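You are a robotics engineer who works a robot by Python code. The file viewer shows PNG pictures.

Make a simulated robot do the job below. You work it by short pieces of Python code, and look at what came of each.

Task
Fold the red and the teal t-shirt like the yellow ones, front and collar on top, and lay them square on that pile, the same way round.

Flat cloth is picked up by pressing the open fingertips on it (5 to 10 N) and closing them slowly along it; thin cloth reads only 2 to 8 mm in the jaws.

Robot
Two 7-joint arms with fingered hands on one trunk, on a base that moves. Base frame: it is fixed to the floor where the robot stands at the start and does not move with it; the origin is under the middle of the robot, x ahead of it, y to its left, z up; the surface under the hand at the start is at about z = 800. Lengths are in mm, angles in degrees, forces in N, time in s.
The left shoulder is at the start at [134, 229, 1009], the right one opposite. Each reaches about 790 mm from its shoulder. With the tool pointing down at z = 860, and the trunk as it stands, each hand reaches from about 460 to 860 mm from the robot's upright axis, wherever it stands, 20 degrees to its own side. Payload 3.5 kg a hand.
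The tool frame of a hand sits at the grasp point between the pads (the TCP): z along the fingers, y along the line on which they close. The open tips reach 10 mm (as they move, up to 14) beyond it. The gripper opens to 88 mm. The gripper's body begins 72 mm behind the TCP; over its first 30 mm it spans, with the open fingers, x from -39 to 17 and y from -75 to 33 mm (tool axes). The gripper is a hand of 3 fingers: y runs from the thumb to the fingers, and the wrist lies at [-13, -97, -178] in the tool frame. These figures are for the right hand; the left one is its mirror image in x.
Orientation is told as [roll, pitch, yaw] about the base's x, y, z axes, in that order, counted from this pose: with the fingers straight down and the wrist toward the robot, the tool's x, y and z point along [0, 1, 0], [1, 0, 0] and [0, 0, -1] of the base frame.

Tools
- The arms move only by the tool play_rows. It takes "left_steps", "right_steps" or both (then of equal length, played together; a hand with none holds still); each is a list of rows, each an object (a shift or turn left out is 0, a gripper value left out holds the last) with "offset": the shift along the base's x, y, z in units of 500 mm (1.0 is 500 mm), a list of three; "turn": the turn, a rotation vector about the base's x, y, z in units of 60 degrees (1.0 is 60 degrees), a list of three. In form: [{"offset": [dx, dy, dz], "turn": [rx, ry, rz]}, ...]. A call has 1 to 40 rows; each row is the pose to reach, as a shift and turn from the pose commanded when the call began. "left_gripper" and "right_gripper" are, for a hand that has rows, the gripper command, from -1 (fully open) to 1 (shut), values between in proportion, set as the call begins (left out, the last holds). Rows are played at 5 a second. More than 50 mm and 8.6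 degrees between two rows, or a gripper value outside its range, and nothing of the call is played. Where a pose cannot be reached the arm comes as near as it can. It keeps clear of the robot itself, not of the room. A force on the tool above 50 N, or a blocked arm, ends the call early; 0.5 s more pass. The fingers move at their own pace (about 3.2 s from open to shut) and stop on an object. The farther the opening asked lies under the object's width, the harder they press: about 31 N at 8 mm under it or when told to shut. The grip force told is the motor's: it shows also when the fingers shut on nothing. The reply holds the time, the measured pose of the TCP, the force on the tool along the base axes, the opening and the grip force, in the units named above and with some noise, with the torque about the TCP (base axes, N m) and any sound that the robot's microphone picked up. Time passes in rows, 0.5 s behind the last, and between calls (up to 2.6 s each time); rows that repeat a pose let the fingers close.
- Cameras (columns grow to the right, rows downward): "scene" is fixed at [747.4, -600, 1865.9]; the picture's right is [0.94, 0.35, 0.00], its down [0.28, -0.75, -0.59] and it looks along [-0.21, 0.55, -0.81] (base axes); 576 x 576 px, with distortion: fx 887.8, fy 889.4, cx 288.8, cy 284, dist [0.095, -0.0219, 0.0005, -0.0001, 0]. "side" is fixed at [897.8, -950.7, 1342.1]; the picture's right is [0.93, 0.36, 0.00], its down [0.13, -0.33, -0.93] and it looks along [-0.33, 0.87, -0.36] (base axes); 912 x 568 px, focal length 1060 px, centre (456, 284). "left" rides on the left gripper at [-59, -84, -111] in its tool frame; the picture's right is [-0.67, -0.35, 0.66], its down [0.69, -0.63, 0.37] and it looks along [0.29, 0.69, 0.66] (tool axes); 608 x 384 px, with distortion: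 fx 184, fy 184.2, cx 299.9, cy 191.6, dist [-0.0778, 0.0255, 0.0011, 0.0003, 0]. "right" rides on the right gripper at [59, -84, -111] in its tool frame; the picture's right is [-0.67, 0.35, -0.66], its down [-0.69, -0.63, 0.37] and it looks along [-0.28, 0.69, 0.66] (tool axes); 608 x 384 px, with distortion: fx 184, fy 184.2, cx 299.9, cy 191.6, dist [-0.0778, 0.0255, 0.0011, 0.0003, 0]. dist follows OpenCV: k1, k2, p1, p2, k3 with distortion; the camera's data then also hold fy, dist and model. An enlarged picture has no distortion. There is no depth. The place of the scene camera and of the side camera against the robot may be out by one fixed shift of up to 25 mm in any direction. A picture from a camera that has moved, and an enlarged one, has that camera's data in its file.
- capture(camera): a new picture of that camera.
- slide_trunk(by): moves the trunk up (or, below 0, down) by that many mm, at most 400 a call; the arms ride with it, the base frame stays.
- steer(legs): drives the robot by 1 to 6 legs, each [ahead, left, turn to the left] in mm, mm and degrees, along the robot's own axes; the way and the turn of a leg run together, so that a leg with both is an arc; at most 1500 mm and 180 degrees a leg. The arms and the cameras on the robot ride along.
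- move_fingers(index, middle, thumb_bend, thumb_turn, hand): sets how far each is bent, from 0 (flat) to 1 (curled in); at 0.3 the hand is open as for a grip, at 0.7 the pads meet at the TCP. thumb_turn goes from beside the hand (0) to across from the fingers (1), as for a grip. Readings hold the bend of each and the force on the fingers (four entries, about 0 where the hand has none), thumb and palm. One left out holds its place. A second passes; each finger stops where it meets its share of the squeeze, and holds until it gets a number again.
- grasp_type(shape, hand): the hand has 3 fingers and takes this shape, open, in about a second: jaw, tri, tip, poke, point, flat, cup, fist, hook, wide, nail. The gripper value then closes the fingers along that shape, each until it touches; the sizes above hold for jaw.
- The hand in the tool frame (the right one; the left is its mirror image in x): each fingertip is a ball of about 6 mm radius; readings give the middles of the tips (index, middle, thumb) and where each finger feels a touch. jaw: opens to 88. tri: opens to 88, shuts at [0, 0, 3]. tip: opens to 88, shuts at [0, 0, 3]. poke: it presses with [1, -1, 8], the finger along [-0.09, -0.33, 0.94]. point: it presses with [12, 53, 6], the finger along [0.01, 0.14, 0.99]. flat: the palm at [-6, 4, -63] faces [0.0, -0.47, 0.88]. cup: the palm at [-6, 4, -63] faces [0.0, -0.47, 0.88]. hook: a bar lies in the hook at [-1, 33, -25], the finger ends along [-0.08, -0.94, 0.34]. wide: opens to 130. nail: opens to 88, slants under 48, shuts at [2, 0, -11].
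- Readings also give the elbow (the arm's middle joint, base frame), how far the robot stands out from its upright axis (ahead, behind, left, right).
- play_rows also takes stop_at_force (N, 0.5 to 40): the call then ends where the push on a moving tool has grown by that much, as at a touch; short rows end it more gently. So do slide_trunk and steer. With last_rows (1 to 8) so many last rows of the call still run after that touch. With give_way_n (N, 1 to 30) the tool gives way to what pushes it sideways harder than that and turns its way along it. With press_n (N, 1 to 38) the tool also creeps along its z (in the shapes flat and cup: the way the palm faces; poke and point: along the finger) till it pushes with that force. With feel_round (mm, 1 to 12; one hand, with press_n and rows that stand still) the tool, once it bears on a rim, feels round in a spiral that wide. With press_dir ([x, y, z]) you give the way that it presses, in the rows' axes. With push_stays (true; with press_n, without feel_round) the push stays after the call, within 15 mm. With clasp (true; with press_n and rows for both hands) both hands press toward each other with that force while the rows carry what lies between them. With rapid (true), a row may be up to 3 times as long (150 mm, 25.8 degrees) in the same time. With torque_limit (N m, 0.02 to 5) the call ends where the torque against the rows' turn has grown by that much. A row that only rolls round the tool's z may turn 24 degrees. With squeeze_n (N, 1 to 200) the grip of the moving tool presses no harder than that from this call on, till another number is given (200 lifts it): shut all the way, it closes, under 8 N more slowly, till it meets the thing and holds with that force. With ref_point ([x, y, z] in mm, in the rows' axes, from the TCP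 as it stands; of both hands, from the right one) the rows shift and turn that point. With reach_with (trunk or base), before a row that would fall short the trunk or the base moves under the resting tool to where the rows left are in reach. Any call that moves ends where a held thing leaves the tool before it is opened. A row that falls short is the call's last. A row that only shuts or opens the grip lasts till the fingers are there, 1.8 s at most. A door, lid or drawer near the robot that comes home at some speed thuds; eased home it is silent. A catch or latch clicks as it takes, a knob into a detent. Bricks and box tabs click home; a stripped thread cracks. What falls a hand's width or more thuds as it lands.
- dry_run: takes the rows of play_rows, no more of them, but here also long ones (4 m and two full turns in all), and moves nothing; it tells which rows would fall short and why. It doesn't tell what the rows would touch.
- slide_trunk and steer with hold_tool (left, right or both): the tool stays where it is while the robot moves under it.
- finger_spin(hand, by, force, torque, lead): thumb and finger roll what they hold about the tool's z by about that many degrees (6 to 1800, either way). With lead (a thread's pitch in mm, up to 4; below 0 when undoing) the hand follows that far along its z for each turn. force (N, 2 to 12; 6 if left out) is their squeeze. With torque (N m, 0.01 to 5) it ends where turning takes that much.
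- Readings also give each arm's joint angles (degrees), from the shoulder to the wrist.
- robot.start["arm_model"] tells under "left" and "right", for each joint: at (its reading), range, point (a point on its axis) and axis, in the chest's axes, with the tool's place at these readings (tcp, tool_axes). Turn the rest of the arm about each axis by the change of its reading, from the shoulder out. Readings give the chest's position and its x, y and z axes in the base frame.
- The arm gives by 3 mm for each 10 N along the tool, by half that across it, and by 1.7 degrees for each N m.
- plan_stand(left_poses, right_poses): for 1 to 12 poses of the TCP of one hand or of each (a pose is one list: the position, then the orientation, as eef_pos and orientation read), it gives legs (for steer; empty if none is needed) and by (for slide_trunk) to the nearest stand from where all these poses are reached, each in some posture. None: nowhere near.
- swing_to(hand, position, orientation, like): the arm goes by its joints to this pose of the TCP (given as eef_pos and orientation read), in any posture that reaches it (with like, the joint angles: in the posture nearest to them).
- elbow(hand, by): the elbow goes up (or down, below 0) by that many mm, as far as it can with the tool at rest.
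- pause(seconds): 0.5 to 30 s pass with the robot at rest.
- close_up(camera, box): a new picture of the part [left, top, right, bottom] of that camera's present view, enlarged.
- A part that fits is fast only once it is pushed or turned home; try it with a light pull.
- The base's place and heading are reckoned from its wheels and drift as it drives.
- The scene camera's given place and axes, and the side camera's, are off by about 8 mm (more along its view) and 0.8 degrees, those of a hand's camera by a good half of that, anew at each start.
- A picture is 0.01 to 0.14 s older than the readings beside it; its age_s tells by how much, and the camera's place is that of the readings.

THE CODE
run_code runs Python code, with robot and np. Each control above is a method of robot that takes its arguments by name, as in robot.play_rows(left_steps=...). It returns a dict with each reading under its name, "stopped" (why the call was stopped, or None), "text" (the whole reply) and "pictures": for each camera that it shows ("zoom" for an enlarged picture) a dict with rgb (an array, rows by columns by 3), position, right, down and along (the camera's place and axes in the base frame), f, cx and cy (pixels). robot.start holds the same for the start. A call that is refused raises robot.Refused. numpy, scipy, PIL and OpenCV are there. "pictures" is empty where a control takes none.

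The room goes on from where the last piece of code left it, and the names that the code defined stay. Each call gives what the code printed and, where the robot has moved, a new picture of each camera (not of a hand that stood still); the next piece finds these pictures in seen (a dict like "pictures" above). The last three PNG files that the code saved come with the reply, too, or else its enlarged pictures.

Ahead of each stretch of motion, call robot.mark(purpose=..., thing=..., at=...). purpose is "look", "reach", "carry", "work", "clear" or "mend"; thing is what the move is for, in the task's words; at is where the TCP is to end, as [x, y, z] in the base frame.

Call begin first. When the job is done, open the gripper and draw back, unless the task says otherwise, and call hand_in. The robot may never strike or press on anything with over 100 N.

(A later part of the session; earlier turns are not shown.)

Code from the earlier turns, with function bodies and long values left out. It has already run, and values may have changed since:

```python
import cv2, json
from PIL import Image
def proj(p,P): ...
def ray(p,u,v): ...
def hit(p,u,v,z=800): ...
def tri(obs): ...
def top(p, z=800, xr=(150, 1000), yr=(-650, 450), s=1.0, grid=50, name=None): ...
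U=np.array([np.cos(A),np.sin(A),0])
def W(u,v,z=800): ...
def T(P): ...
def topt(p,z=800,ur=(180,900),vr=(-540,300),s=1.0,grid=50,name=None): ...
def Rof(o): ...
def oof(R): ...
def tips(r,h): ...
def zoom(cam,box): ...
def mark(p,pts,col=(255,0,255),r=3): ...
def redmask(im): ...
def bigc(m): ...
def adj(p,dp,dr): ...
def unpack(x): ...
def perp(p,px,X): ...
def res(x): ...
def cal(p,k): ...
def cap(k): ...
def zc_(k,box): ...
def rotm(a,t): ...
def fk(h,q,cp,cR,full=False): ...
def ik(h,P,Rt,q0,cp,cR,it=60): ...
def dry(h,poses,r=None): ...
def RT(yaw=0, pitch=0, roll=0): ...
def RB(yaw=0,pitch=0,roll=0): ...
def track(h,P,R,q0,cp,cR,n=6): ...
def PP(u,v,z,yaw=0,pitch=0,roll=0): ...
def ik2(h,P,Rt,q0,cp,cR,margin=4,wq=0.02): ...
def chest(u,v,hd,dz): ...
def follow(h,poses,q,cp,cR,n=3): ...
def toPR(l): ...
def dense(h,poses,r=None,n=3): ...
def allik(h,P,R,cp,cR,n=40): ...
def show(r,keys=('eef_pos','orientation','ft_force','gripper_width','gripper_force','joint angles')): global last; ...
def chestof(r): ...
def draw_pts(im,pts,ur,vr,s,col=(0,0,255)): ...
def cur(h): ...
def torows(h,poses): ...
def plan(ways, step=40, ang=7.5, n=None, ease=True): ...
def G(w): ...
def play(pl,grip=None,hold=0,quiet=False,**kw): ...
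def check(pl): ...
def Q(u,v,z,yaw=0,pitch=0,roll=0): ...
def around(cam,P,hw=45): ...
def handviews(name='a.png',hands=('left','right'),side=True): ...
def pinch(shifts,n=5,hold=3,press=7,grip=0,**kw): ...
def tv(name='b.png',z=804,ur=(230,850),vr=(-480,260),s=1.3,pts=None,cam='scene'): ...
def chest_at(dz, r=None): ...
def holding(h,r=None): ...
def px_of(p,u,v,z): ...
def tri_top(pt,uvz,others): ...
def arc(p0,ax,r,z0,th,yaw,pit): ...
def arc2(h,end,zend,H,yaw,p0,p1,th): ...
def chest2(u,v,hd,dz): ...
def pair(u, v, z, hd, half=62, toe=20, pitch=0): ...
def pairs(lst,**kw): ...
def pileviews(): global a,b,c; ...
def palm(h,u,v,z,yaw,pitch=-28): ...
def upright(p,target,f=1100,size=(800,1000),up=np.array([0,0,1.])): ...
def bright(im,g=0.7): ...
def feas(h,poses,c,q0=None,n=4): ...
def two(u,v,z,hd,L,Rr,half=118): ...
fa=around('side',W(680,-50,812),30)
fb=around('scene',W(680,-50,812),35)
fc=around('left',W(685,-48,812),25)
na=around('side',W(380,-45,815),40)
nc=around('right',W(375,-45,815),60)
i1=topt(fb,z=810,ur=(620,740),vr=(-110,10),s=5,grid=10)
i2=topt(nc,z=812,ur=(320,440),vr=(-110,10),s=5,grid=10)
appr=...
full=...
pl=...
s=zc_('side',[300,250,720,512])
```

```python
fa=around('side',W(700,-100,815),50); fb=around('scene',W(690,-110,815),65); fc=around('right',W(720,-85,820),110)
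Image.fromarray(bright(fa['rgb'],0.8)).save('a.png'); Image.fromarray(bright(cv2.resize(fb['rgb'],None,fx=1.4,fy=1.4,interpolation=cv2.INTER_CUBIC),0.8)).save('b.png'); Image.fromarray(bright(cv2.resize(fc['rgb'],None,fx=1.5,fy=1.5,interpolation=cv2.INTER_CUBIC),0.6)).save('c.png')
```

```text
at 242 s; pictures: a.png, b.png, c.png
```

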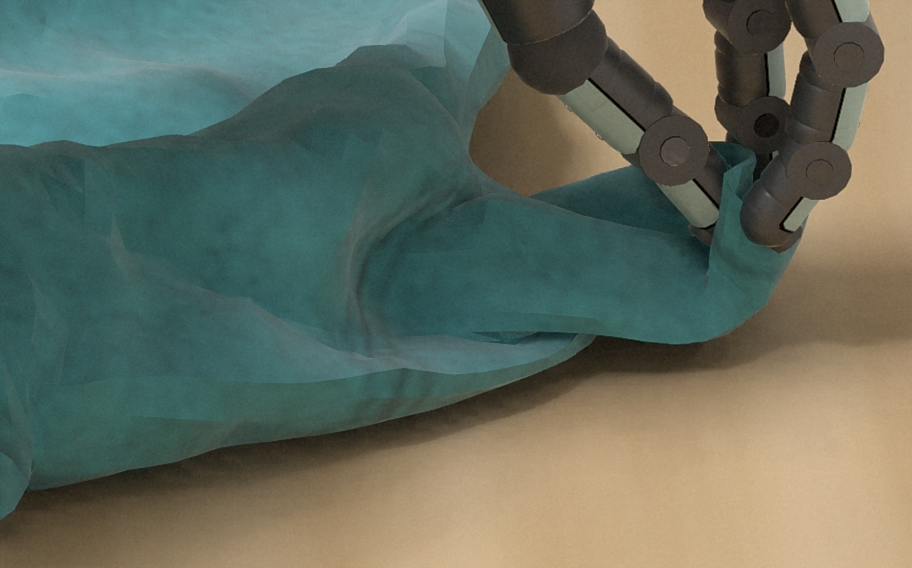

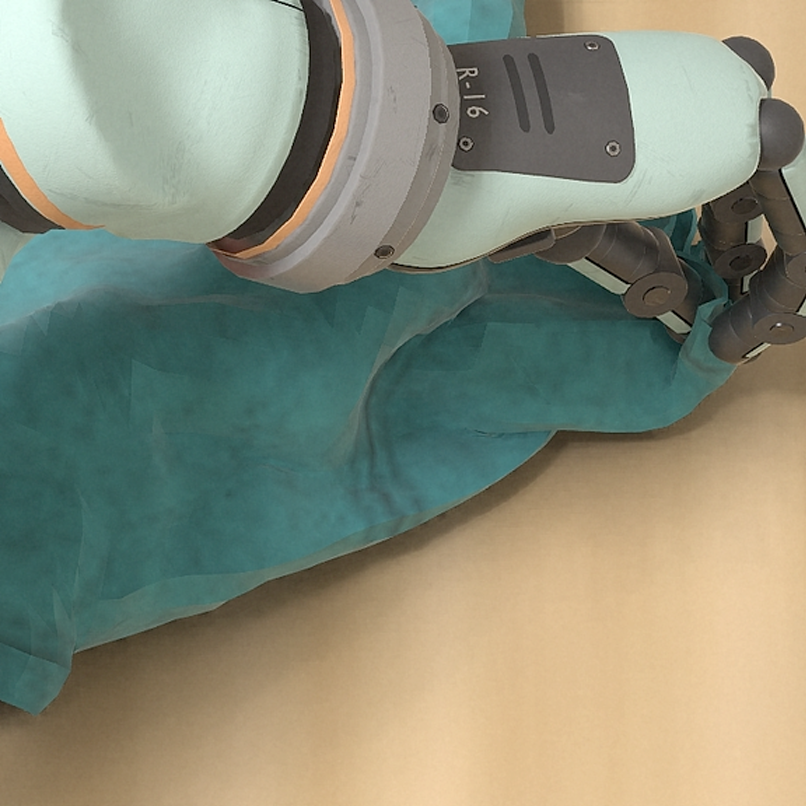

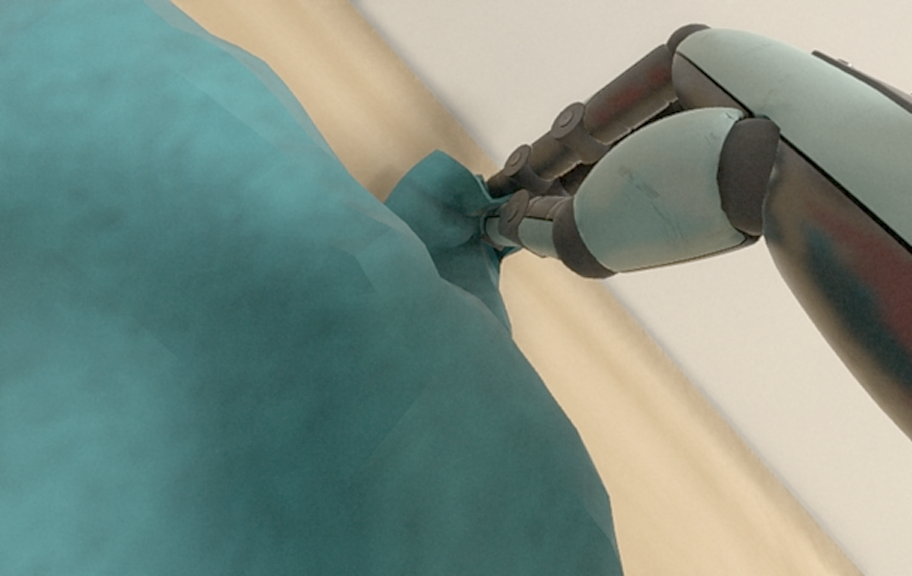

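```python
robot.mark(purpose='clear',thing='teal t-shirt, far sleeve',at=W(690,-230,930).tolist())
pl={'right':[Q(752,-84,828,8,-22),Q(753,-84,826,8,-19),Q(755,-84,826,8,-17),Q(757,-85,830,8,-17),Q(757,-88,845,10,-17),Q(752,-102,872,14,-17),Q(740,-135,900,20,-15),Q(722,-175,925,27,-13),Q(700,-215,940,34,-11),Q(680,-250,948,41,-9)],
    'left':[Q(446,-106,814,-55),Q(446,-106,822,-55),Q(446,-105,836,-55),Q(445,-100,856,-55),Q(442,-88,882,-55),Q(438,-68,908,-55),Q(434,-44,930,-55),Q(430,-20,946,-55),Q(428,0,956,-55),Q(427,12,960,-55)]}
if check(pl): r=play(pl,{'left':30,'right':30})
tv(); s=zc_('side',[280,240,740,526]); Image.fromarray(bright(s['rgb'],0.8)).save('c.png')
```

```text
dry: every row is in reach
Traceback (most recent call last):
  File "code88", line 5, in <module>
    if check(pl): r=play(pl,{'left':30,'right':30})
                    ~~~~^^^^^^^^^^^^^^^^^^^^^^^^^^^
  File "code18", line 31, in play
    r=robot.play_rows(**a,**kw); show(r)
Refused: row 8 steps farther than a row can; nothing moved
at 242 s; pictures: scene, side
```

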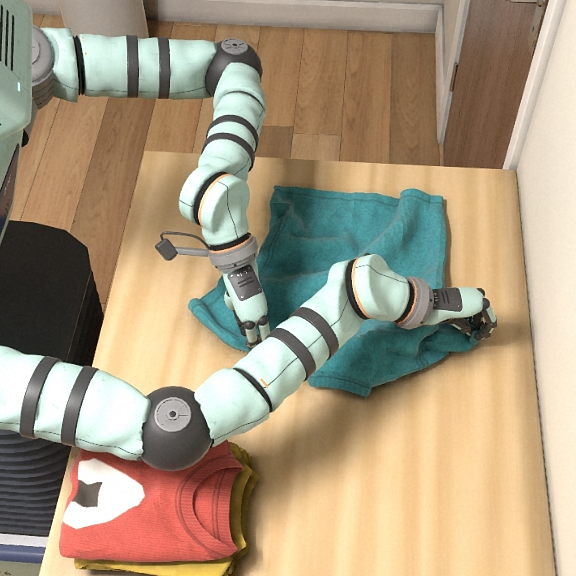

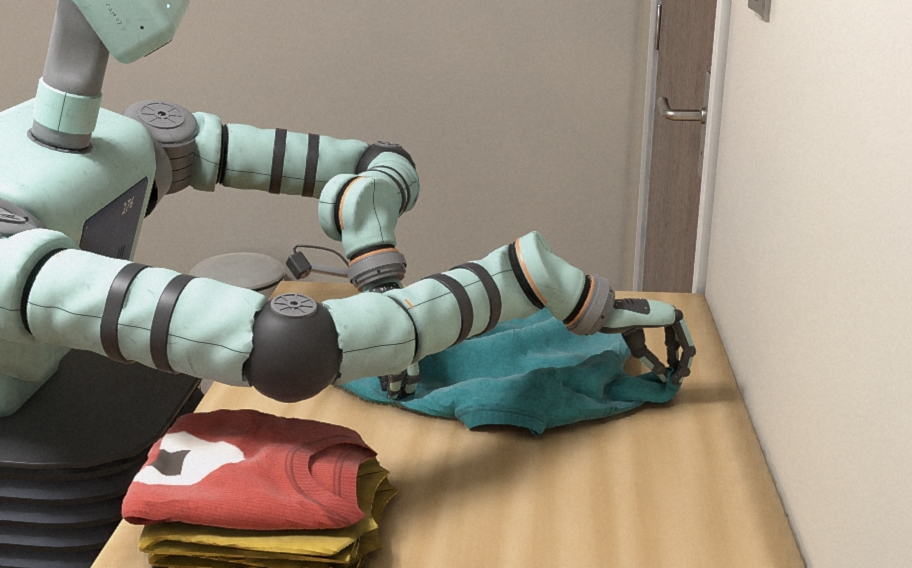

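```python
print(cur('left'),cur('right'))
```

```text
(array([458.7,  18.2, 811.1]), array([[ 6.34731900e-01,  7.72732397e-01,  2.40858602e-04],
       [ 7.72730463e-01, -6.34729546e-01, -2.45648531e-03],
       [-1.74532571e-03,  1.74532837e-03, -9.99996954e-01]])) (array([746.5, 122.5, 830.7]), array([[-0.40063002,  0.83453789,  0.37820907],
       [ 0.91623439,  0.36633652,  0.16221001],
       [-0.00318139,  0.41151436, -0.91139772]]))
at 242 s; pictures: none, as the robot has not moved
```

```python
robot.mark(purpose="clear",thing="teal t-shirt",at=list(W(680,-250,948)))
pl=plan({'right':[Q(754,-84,834,8,-24),Q(752,-90,862,10,-20),Q(725,-150,915,24,-8),Q(680,-250,948,41,0)],
         'left':[Q(446,-107,820,-55),Q(445,-105,850,-55),Q(440,-70,910,-55),Q(427,12,960,-55)]},step=32)
pl={h:[cur(h)]*2+p for h,p in pl.items()}
if check(pl):
    r=play(pl,{'left':30,'right':30})
    tv(); 
    Image.fromarray(around('side',W(560,0,810),300)['rgb']).save('c.png') if isinstance(around('side',W(560,0,810),300),dict) else None
```

```text
dry: every row is in reach
stopped: None clock 245.5 base [-26.6, -60.2, 15.7]
left uvz [427.3, 12.5, 958.0] orientation=[-0.1, -0.1, -39.4] ft_force=[-0.4, -0.6, -1.1] gripper_width=29.7 gripper_force=0.2 joint angles=[101.6, 66.0, -49.3, 125.0, 115.8, -86.6, 56.3]
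right uvz [680.3, -250.0, 948.2] orientation=[0.1, 0.0, 56.6] ft_force=[1.3, 0.1, 0.7] gripper_width=32.5 gripper_force=0.1 joint angles=[100.1, 55.2, -48.6, 62.4, 115.5, -89.0, 13.6]
  > left joints allow a turn about the tool's z of: [70.0, -120.0]
  > right joints allow a turn about the tool's z of: [120.0, -30.0]
Traceback (most recent call last):
  File "code90", line 8, in <module>
    Image.fromarray(around('side',W(560,0,810),300)['rgb']).save('c.png') if isinstance(around('side',W(560,0,810),300),dict) else None
                                                                                        ~~~~~~^^^^^^^^^^^^^^^^^^^^^^^^^
  File "code20", line 10, in around
    return zc_(cam,[l,t,l+2*hx,t+2*hw])
  File "code8", line 4, in zc_
    def zc_(k,box): return cal(zoom(k,box),k)
                               ~~~~^^^^^^^
  File "code4", line 8, in zoom
    def zoom(cam,box): return robot.close_up(camera=cam,box=[int(b) for b in box])['pictures']['zoom']
                              ~~~~~~~~~~~~~~^^^^^^^^^^^^^^^^^^^^^^^^^^^^^^^^^^^^^^
Refused: -51 is not a number from 0 to 912
at 246 s; pictures: scene, right, left, side, b.png
```

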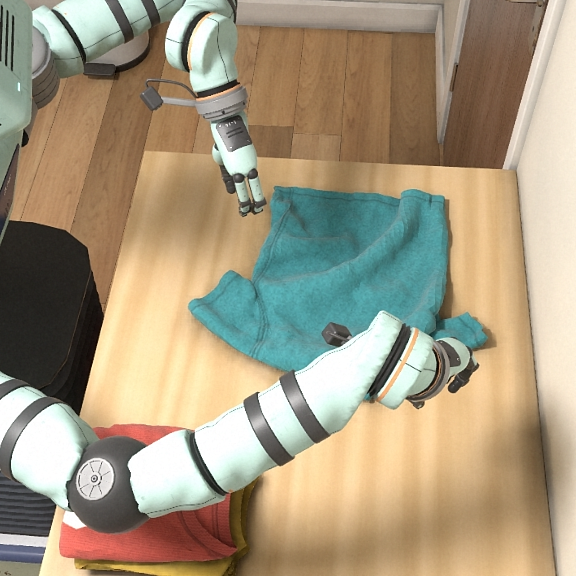

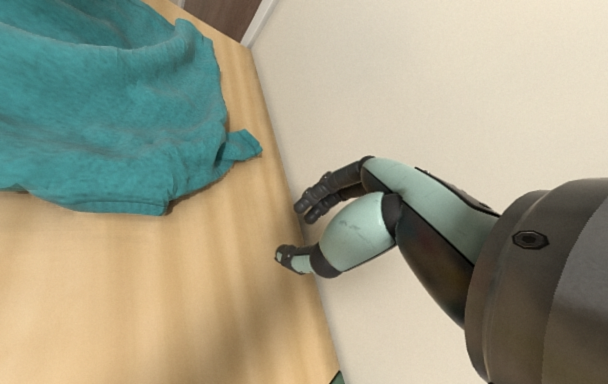

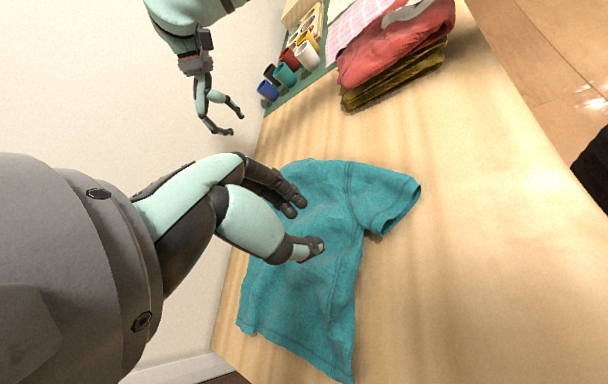

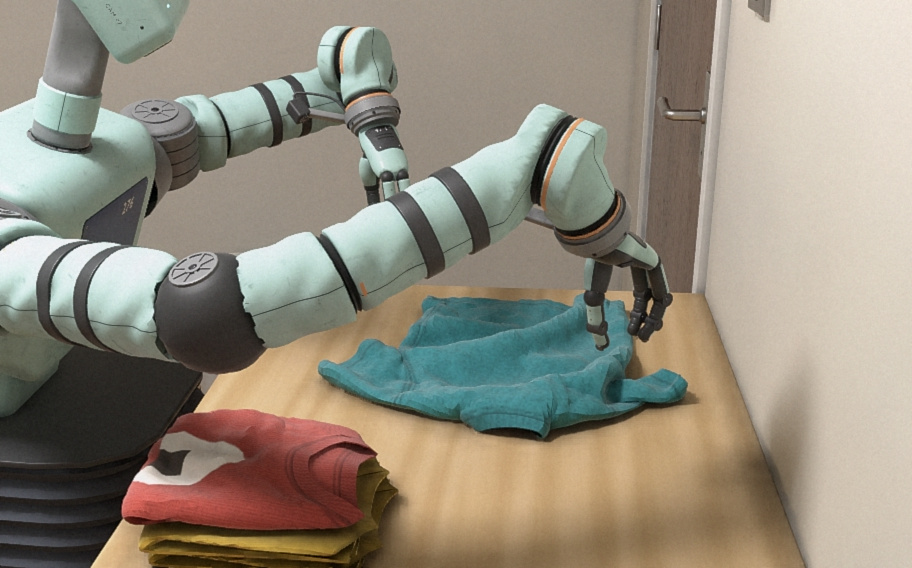

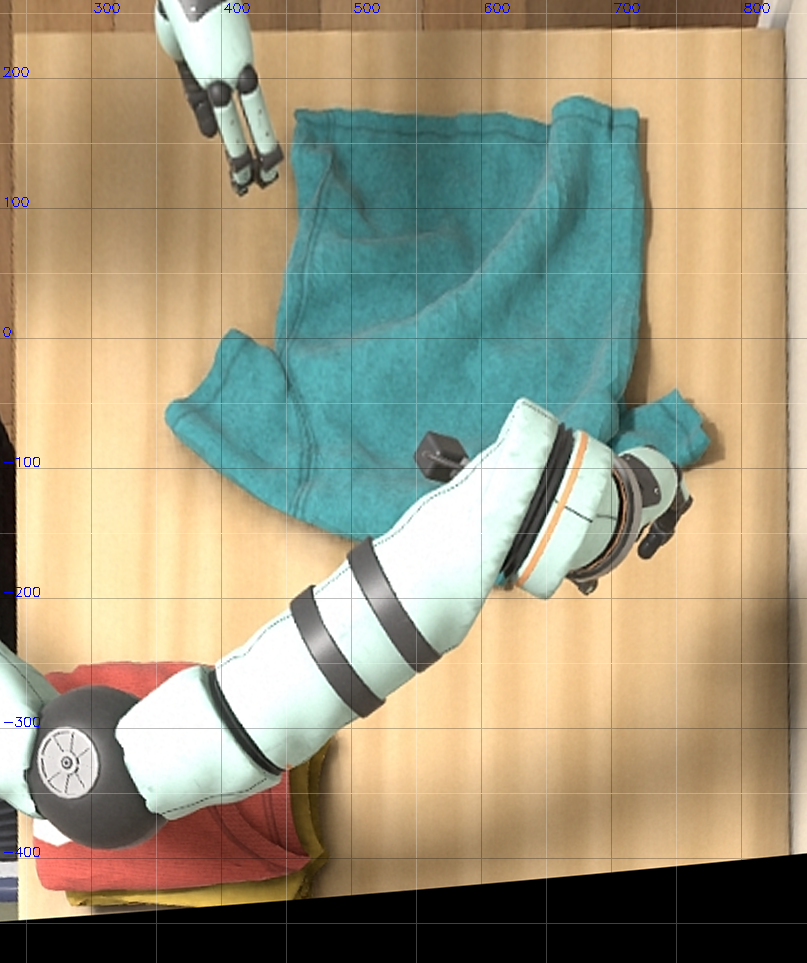

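```python
ps=zc_('side',[300,250,720,470]); Image.fromarray(ps['rgb']).save('a.png')
pr=zc_('right',[0,0,340,230]); Image.fromarray(pr['rgb']).save('c.png')
pc=zc_('scene',[170,160,510,430]); Image.fromarray(pc['rgb']).save('b.png')
```

```text
at 246 s; pictures: a.png, c.png, b.png
```

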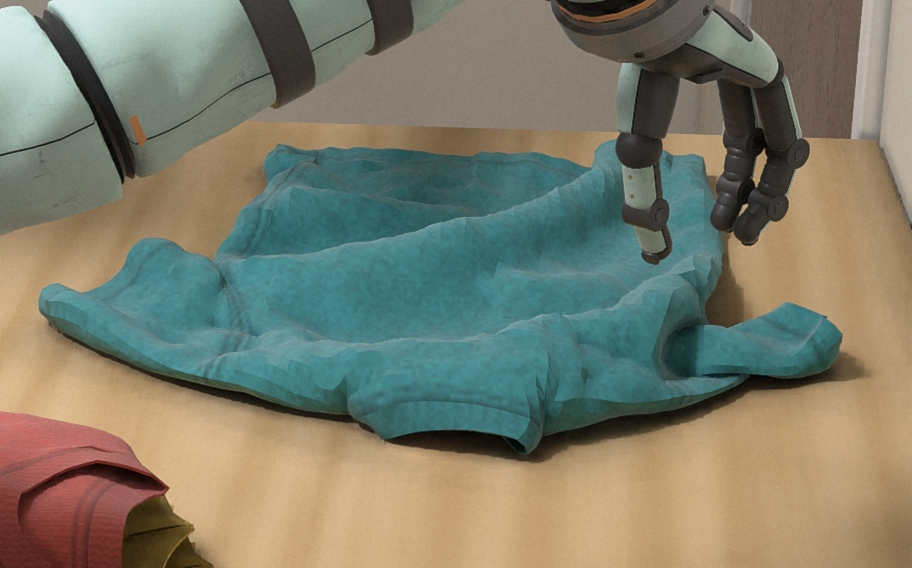

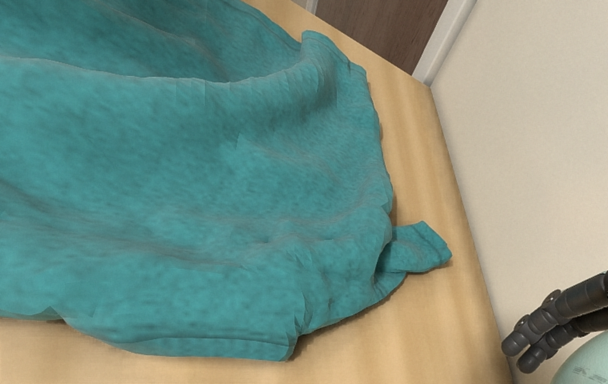

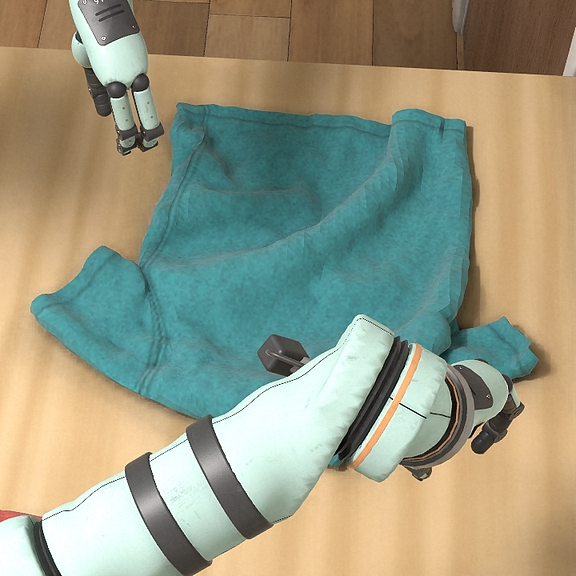

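```python
for nm,q in dict(nearcuffTop=(45,322),n1=(140,372),nseam=(215,388),n3=(290,405),ncol=(350,416),colL=(385,440),colR=(530,453),f0=(545,435),f1=(620,418),f2=(690,400),f3=(745,380),fc=(835,365),fc2=(790,303)).items():
    print(nm,np.round(T(hit(ps,*q,z=804))),np.round(T(hit(ps,*q,z=812))))
im=topt(pr,z=806,ur=(480,800),vr=(-220,20),s=2.4); 
pl_=cap('left'); im2=topt(pl_,z=806,ur=(320,640),vr=(-220,20),s=2.4)
Image.fromarray(np.hstack([im2,im])).save('a.png')
im3=topt(ps,z=806,ur=(320,800),vr=(-220,20),s=2.4,name='b.png')
```

```text
nearcuffTop [362. -70. 804.] [366. -86. 812.]
n1 [ 422. -122.  804.] [ 425. -137.  812.]
nseam [ 462. -136.  804.] [ 464. -151.  812.]
n3 [ 500. -150.  804.] [ 502. -165.  812.]
ncol [ 531. -159.  804.] [ 532. -174.  812.]
colL [ 549. -181.  804.] [ 550. -196.  812.]
colR [ 618. -188.  804.] [ 617. -202.  812.]
f0 [ 624. -170.  804.] [ 624. -184.  812.]
f1 [ 660. -149.  804.] [ 660. -164.  812.]
f2 [ 695. -128.  804.] [ 694. -143.  812.]
f3 [ 724. -104.  804.] [ 722. -120.  812.]
fc [770. -84. 804.] [768. -99. 812.]
fc2 [754. -12. 804.] [752. -29. 812.]
at 246 s; pictures: a.png, b.png
```

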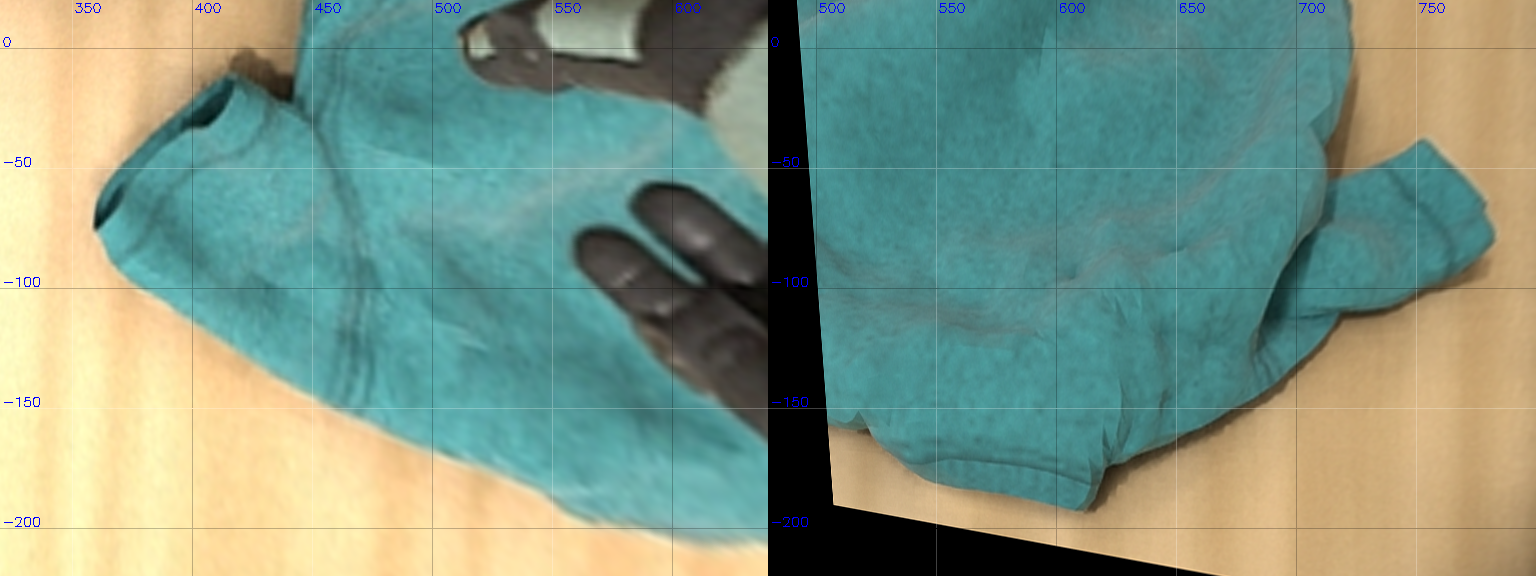

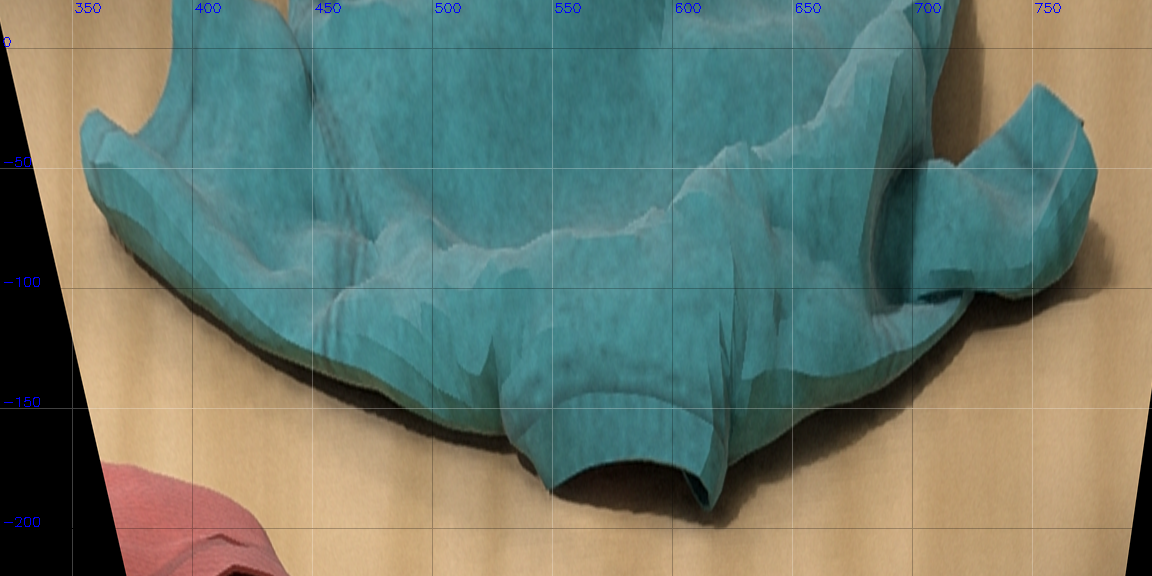

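```python
c0=(np.array(last['chest position']),np.array(last['chest axes']).T)
print(c0, chest2(-42,-51,0,10))
qR=last['right_joint angles']; qL=last['left_joint angles']
for nm,way in dict(
 A=[Q(680,-250,948,41),Q(682,-130,812,75),Q(665,-60,960,80,-20),Q(650,40,1100,85,-35),Q(645,120,1185,88,-45),Q(645,60,1100,85,-45),Q(645,-80,930,80,-35),Q(645,-190,830,75,-25)],
 B=[Q(680,-250,948,41),Q(685,-130,812,-60),Q(665,-60,960,-60,0),Q(650,40,1100,-60,0),Q(645,120,1185,-60,0),Q(645,60,1100,-60,0),Q(645,-80,930,-60,10),Q(645,-190,830,-60,20)]).items():
    print(nm)
    for x in feas('right',way,c0,qR): print('  ',x)
for nm,way in dict(
 A=[Q(427,12,958,-55),Q(467,-135,812,-100),Q(445,-60,960,-95,0),Q(425,40,1100,-90,0),Q(415,120,1185,-90,0),Q(415,60,1100,-90,0),Q(415,-80,930,-90,10),Q(415,-190,830,-90,15)],
 ).items():
    print(nm)
    for x in feas('left',way,c0,qL): print('  ',x)
```

```text
(array([  47. ,  -35.6, 1005.1]), array([[ 9.079e-01, -2.690e-01,  3.216e-01],
       [ 2.536e-01,  9.631e-01,  8.960e-02],
       [-3.338e-01,  2.000e-04,  9.426e-01]])) (array([  46.56423185,  -39.88784389, 1002.78      ]), array([[ 0.90619479, -0.27060045,  0.32494062],
       [ 0.25471987,  0.96269175,  0.09133669],
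       [-0.3375334 ,  0.        ,  0.94131355]]))
A
   (0, [100, 54, -49, 61, 115, -89, 13])
   (0, [96, 29, -45, 35, 119, -89, -30])
   (0, [102, 31, -36, 44, 130, -89, -25])
   (3, [124, 17, -30, 11, 140, -90, -36])
   (31, [130, 13, -40, 11, 152, -73, -41])
   (0, [116, 22, -41, 29, 152, -74, -40])
   (0, [89, 43, -44, 62, 145, -67, -41])
   (0, [79, 52, -45, 64, 144, -70, -45])
B
   (0, [100, 54, -49, 61, 115, -89, 13])
   (0, [108, 16, -73, 35, 91, -118, 139])
   (9, [127, 3, -68, 11, 97, -126, 132])
   (68, [142, 0, -70, 11, 106, -128, 136])
   (125, [150, -1, -78, 11, 113, -120, 134])
   (74, [144, -1, -86, 11, 122, -125, 136])
   (10, [126, 4, -84, 6, 122, -125, 128])
   (37, [112, 14, -63, 6, 103, -118, 113])
A
   (0, [101, 66, -50, 124, 115, -87, 56])
   (0, [89, 28, -53, 88, 114, -85, -4])
   (0, [101, 46, -48, 100, 133, -93, 11])
   (0, [115, 63, -44, 96, 159, -108, 18])
   (49, [112, 66, -25, 93, 160, -122, 29])
   (1, [107, 60, -30, 99, 160, -119, 28])
   (0, [99, 35, -45, 105, 127, -109, 34])
   (0, [97, 14, -54, 86, 108, -104, 30])
at 246 s; pictures: none, as the robot has not moved
```

```python
for dz in (10,80,140):
  c=chest2(-42,-51,0,dz); print('dz',dz)
  way=[Q(660,-20,1000,80,-22),Q(650,60,1100,85,-32),Q(645,140,1155,88,-40),Q(645,60,1085,85,-40),Q(645,-80,930,80,-35),Q(645,-190,830,75,-25)]
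  for x in feas('right',way,c,[102, 31, -36, 44, 130, -89, -25]): print('  R',x)
  way=[Q(440,-20,1000,-95,-8),Q(425,60,1100,-92,-15),Q(415,140,1155,-90,-20),Q(415,60,1085,-90,-12),Q(415,-80,930,-90,0),Q(415,-190,830,-95,15)]
  for x in feas('left',way,c,[101, 46, -48, 100, 133, -93, 11]): print('  L',x)
```

```text
dz 10
  R (0, [109, 27, -36, 38, 129, -87, -24])
  R (12, [126, 15, -36, 11, 140, -86, -35])
  R (36, [130, 11, -50, 11, 157, -70, -42])
  R (0, [120, 20, -50, 22, 159, -77, -41])
  R (0, [93, 45, -52, 62, 152, -63, -45])
  R (0, [83, 54, -54, 64, 150, -66, -49])
  L (0, [98, 54, -39, 103, 141, -92, 7])
  L (0, [100, 68, -30, 99, 160, -99, 8])
  L (25, [90, 60, 1, 97, 160, -121, 28])
  L (0, [92, 53, -10, 103, 155, -120, 32])
  L (0, [86, 29, -29, 109, 123, -117, 35])
  L (0, [91, 8, -44, 85, 108, -118, 28])
dz 80
  R (4, [105, 16, -40, 11, 136, -85, -46])
  R (20, [113, 13, -46, 11, 150, -79, -46])
  R (43, [117, 8, -52, 11, 160, -66, -51])
  R (10, [110, 12, -48, 11, 160, -78, -53])
  R (13, [94, 18, -30, 6, 147, -92, -62])
  R (10, [85, 25, -25, 6, 135, -93, -67])
  L (0, [83, 49, -42, 100, 133, -87, -3])
  L (0, [83, 64, -31, 102, 151, -92, -3])
  L (3, [74, 57, -1, 97, 160, -121, 17])
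  L (0, [74, 47, -10, 105, 145, -117, 21])
  L (0, [69, 23, -30, 104, 111, -114, 22])
  L (0, [76, 2, -43, 75, 93, -111, 12])
dz 140
  R (25, [93, 12, -35, 11, 129, -76, -55])
  R (35, [101, 9, -42, 11, 144, -73, -55])
  R (55, [106, 5, -52, 11, 160, -62, -60])
  R (28, [98, 9, -49, 11, 160, -71, -63])
  R (15, [82, 17, -48, 11, 160, -79, -73])
  R (23, [74, 23, -52, 11, 157, -76, -79])
  L (0, [72, 44, -45, 94, 127, -84, -14])
  L (0, [71, 60, -35, 99, 145, -88, -12])
  L (0, [67, 70, -25, 96, 160, -95, -15])
  L (0, [70, 60, -35, 104, 140, -87, -8])
  L (0, [71, 34, -54, 96, 107, -79, 1])
  L (0, [79, 5, -65, 62, 99, -82, -5])
at 246 s; pictures: none, as the robot has not moved
```

```python
for (bu,bv,dz) in ((-42,20,10),(-42,20,40),(-42,45,30)):
  c=chest2(bu,bv,0,dz); print('base',bu,bv,'dz',dz)
  way=[Q(682,-130,812,75),Q(660,-20,1000,80,-25),Q(650,60,1100,85,-38),Q(645,130,1150,85,-45),Q(645,60,1085,85,-42),Q(645,-80,930,80,-35),Q(645,-190,830,75,-25)]
  for x in feas('right',way,c,[102, 31, -36, 44, 130, -89, -25]): print('  R',x)
  way=[Q(467,-135,812,-100),Q(440,-20,1000,-95,-8),Q(425,60,1100,-92,-12),Q(420,130,1150,-90,-15),Q(420,60,1085,-90,-12),Q(420,-80,930,-90,0),Q(420,-190,830,-90,12)]
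  for x in feas('left',way,c,[101, 46, -48, 100, 133, -93, 11]): print('  L',x)
```

```text
base -42 20 dz 10
  R (0, [94, 36, -43, 36, 123, -94, -33])
  R (0, [102, 36, -33, 46, 135, -91, -24])
  R (0, [116, 25, -27, 27, 140, -90, -30])
  R (6, [126, 17, -29, 11, 145, -83, -39])
  R (0, [109, 29, -31, 40, 144, -81, -32])
  R (0, [83, 45, -29, 61, 143, -81, -36])
  R (0, [74, 51, -29, 57, 142, -86, -43])
  L (0, [96, 18, -57, 76, 113, -81, -5])
  L (0, [104, 44, -45, 98, 134, -88, 10])
  L (0, [109, 58, -38, 98, 151, -95, 13])
  L (0, [105, 60, -22, 93, 160, -112, 23])
  L (0, [101, 51, -25, 102, 145, -104, 24])
  L (0, [98, 28, -44, 99, 116, -98, 28])
  L (0, [103, 4, -56, 70, 105, -96, 22])
base -42 20 dz 40
  R (1, [97, 26, -43, 11, 123, -92, -49])
  R (0, [98, 33, -34, 40, 135, -89, -31])
  R (0, [113, 22, -27, 18, 142, -91, -38])
  R (8, [120, 15, -32, 11, 148, -81, -44])
  R (0, [105, 27, -34, 35, 147, -81, -38])
  R (0, [81, 42, -32, 54, 145, -81, -44])
  R (0, [74, 47, -33, 47, 144, -86, -51])
  L (0, [91, 15, -59, 70, 111, -78, -12])
  L (0, [98, 43, -47, 97, 131, -85, 5])
  L (0, [102, 58, -39, 99, 148, -91, 9])
  L (0, [102, 68, -34, 96, 160, -98, 7])
  L (0, [100, 59, -39, 103, 144, -88, 10])
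  L (0, [100, 33, -57, 98, 115, -80, 18])
  L (0, [104, 6, -68, 67, 108, -81, 14])
base -42 45 dz 30
  R (0, [94, 32, -42, 22, 124, -95, -43])
  R (0, [98, 36, -32, 43, 137, -92, -28])
  R (0, [111, 27, -27, 27, 142, -92, -33])
  R (3, [122, 18, -28, 11, 146, -86, -41])
  R (0, [104, 30, -29, 39, 145, -84, -34])
  R (0, [80, 43, -27, 55, 144, -86, -40])
  R (0, [73, 48, -27, 47, 143, -92, -48])
  L (0, [95, 12, -59, 66, 112, -78, -11])
  L (0, [102, 40, -48, 95, 130, -84, 8])
  L (0, [106, 54, -40, 98, 146, -91, 11])
  L (0, [107, 64, -35, 96, 158, -97, 11])
  L (0, [104, 55, -40, 102, 142, -88, 13])
  L (0, [104, 30, -58, 94, 116, -80, 19])
  L (0, [108, 1, -67, 60, 110, -82, 13])
at 246 s; pictures: none, as the robot has not moved
```

```python
robot.mark(purpose="reach",thing="teal t-shirt shoulders",at=list(W(673,-133,835)))
r=robot.steer(legs=[[0,75,0]]); show(r)
pl=plan({'right':[Q(674,-145,890,70,0),Q(673,-134,842,82,0)],
         'left':[Q(470,-90,905,-92),Q(480,-131,842,-103)]})
if check(pl):
    r=play(pl,{'left':33,'right':33})
    handviews()
```

```text
stopped: None clock 247.1 base [-50.7, 13.8, 15.6]
left uvz [426.8, 86.1, 958.0] orientation=[0.0, 0.0, -39.4] ft_force=[-0.8, 0.6, 0.0] gripper_width=29.7 gripper_force=0.0 joint angles=[101.6, 66.1, -49.4, 125.1, 115.9, -86.7, 56.5]
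right uvz [680.3, -176.2, 948.0] orientation=[0.1, 0.1, 56.5] ft_force=[-0.6, -0.3, 1.6] gripper_width=32.5 gripper_force=0.1 joint angles=[100.2, 55.2, -48.7, 62.4, 115.4, -89.0, 13.7]
dry: every row is in reach
stopped: None clock 249.9 base [-50.7, 13.6, 15.6]
left uvz [479.4, -130.9, 842.0] orientation=[-0.1, -0.2, -87.1] ft_force=[0.2, -0.2, -0.3] gripper_width=32.8 gripper_force=0.0 joint angles=[98.3, 16.3, -53.1, 71.6, 117.0, -87.4, -7.1]
right uvz [673.1, -133.7, 841.8] orientation=[0.0, -0.2, 97.7] ft_force=[0.3, -0.3, 1.0] gripper_width=34.2 gripper_force=0.1 joint angles=[95.5, 38.0, -40.8, 37.9, 128.6, -103.2, -33.1]
  > left joints allow a turn about the tool's z of: [40.0, -110.0]
  > right joints allow a turn about the tool's z of: [100.0, 0.0]
at 250 s; pictures: scene, right, left, side, a.png
```

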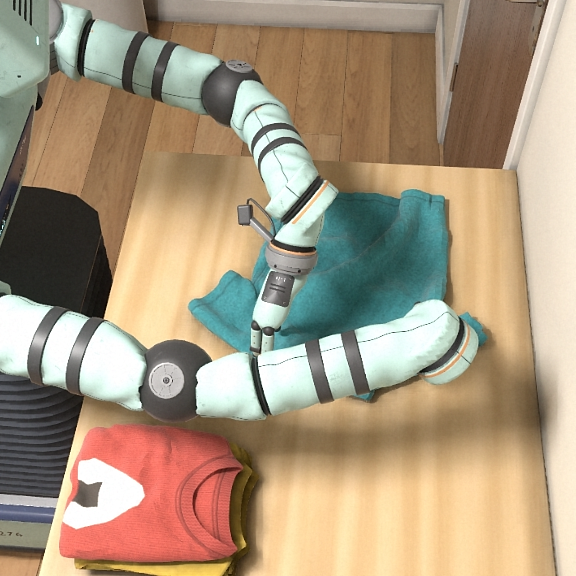

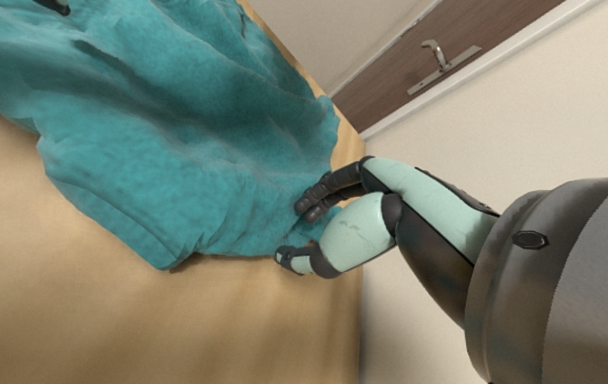

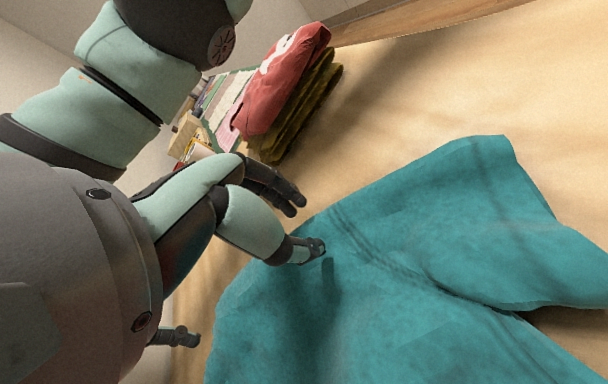

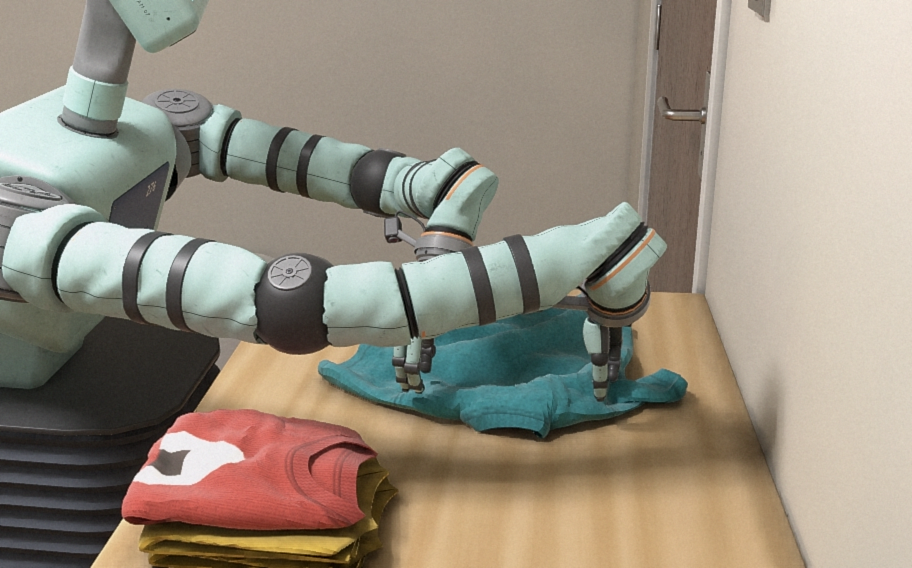

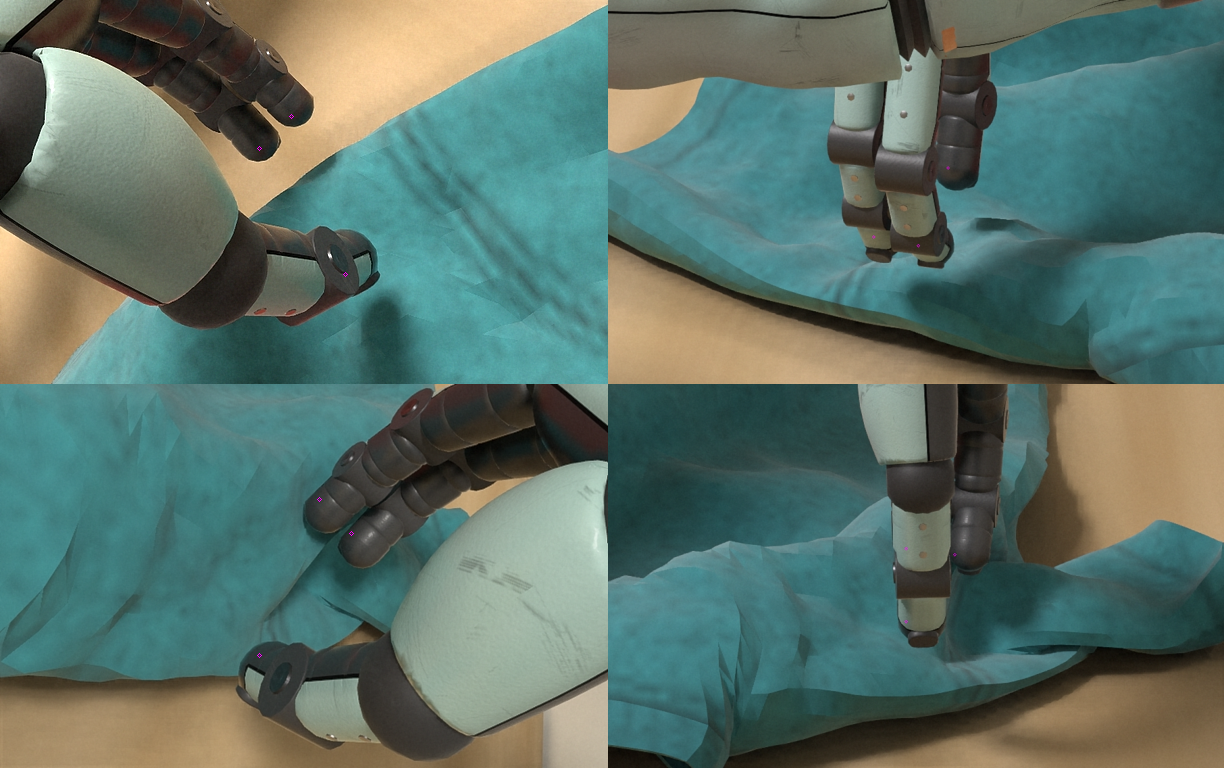

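```python
def landing(hands=('left','right'),z=806,name='a.png'):
    rows=[]
    for h in hands:
        tp=tips(last,h).copy(); tp[:,2]=z; P=tp.mean(0)
        a=mark(around(h,P,55),tp,r=6); b=cv2.resize(mark(around('side',P,50),tp,r=8),(616,384),interpolation=cv2.INTER_AREA)
        rows.append(np.hstack([a,b])); print(h,[T(t).round().tolist() for t in tp])
    Image.fromarray(np.vstack(rows)).save(name)
landing()
```

```text
left [[470.0, -152.0, 806.0], [482.0, -156.0, 806.0], [485.0, -109.0, 806.0]]
right [[671.0, -111.0, 806.0], [684.0, -113.0, 806.0], [669.0, -157.0, 806.0]]
at 250 s; pictures: a.png
```

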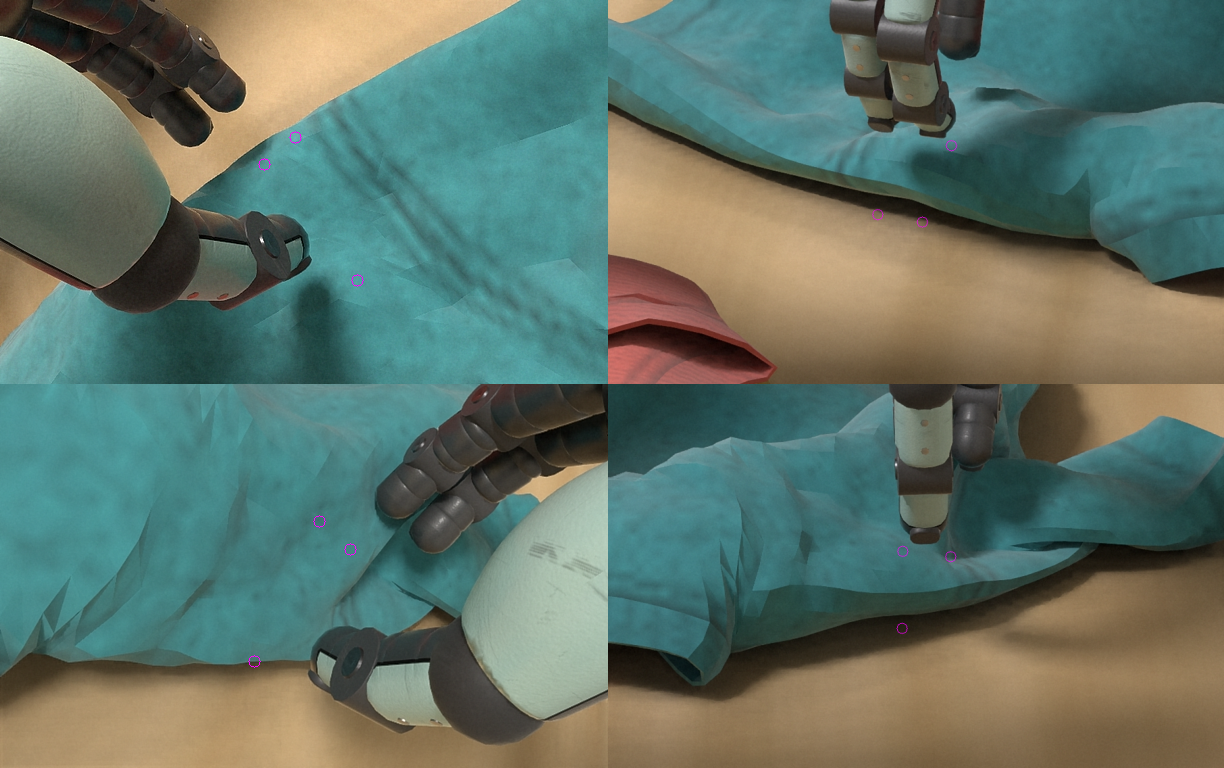

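```python
robot.mark(purpose="reach",thing="teal t-shirt shoulders",at=list(W(673,-140,810)))
pl=plan({'right':[Q(673,-139,830,82),Q(673,-140,815,82)],'left':[Q(478,-135,830,-103),Q(478,-136,815,-103)]},step=12)
r=play(pl)
pl={h:[cur(h)]*5 for h in('left','right')}
r=play(pl,press_n=7)
for h in('left','right'): print(h,r[h+'_finger forces'])
yl=cur('left')[1][:,1]; yr=cur('right')[1][:,1]
r=pinch({'left':-yl*11,'right':yr*13})
print(holding('left'),holding('right'))
handviews()
```

```text
stopped: None clock 251.1 base [-50.7, 13.6, 15.6]
left uvz [478.4, -136.1, 815.2] orientation=[0.1, 0.0, -87.6] ft_force=[-0.6, 0.1, -0.2] gripper_width=32.8 gripper_force=0.0 joint angles=[95.9, 14.6, -54.0, 70.4, 114.1, -85.5, -9.5]
right uvz [672.8, -140.0, 815.0] orientation=[0.0, 0.3, 97.7] ft_force=[1.4, 0.0, 1.9] gripper_width=34.2 gripper_force=0.1 joint angles=[92.9, 37.6, -40.5, 37.7, 126.7, -101.2, -35.9]
  > left joints allow a turn about the tool's z of: [40.0, -100.0]
  > right joints allow a turn about the tool's z of: [150.0, 0.0]
stopped: None clock 252.6 base [-50.7, 13.6, 15.6]
left uvz [478.2, -136.2, 811.1] orientation=[0.1, 0.3, -87.6] ft_force=[-0.5, -0.2, 8.0] gripper_width=33.3 gripper_force=0.0 joint angles=[95.6, 14.2, -54.2, 69.9, 113.7, -85.3, -9.9]
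right uvz [672.2, -139.4, 810.5] orientation=[-0.1, 0.2, 97.7] ft_force=[1.3, 0.1, 4.5] gripper_width=34.4 gripper_force=0.2 joint angles=[92.5, 37.3, -40.4, 37.5, 126.3, -100.6, -36.5]
  > left joints allow a turn about the tool's z of: [40.0, -110.0]
  > right joints allow a turn about the tool's z of: [150.0, 0.0]
left [0.0, 0.0, 0.0, 0.0, 0.0, 0.1]
right [0.1, 0.0, 0.1, 0.1, 0.1, 0.1]
stopped: None clock 254.8 base [-50.7, 13.6, 15.6]
left uvz [479.7, -124.6, 812.1] orientation=[0.1, 0.1, -87.6] ft_force=[-1.6, 0.3, 4.2] gripper_width=0.0 gripper_force=30.8 joint angles=[94.7, 16.1, -53.8, 71.7, 114.4, -85.8, -9.9]
right uvz [674.0, -125.4, 810.8] orientation=[-0.1, 0.1, 97.7] ft_force=[0.3, 0.4, 8.7] gripper_width=0.0 gripper_force=21.5 joint angles=[93.5, 35.4, -40.6, 35.8, 125.4, -99.7, -36.8]
  > left joints allow a turn about the tool's z of: [40.0, -110.0]
  > right joints allow a turn about the tool's z of: [100.0, 0.0]
left [0.0, 0.0, 0.0, 0.1, 0.0, 0.0] [[-5.8, 2.1, 3.3], [9.7, 3.3, 3.6], [2.2, -7.1, 3.2]]
right [0.1, 0.0, 0.0, 0.1, 0.0, 0.0] [[5.7, 3.6, 4.0], [-8.3, 1.0, 3.4], [-0.4, -9.6, 3.4]]
9.8 11.9
at 255 s; pictures: scene, right, left, side, a.png
```

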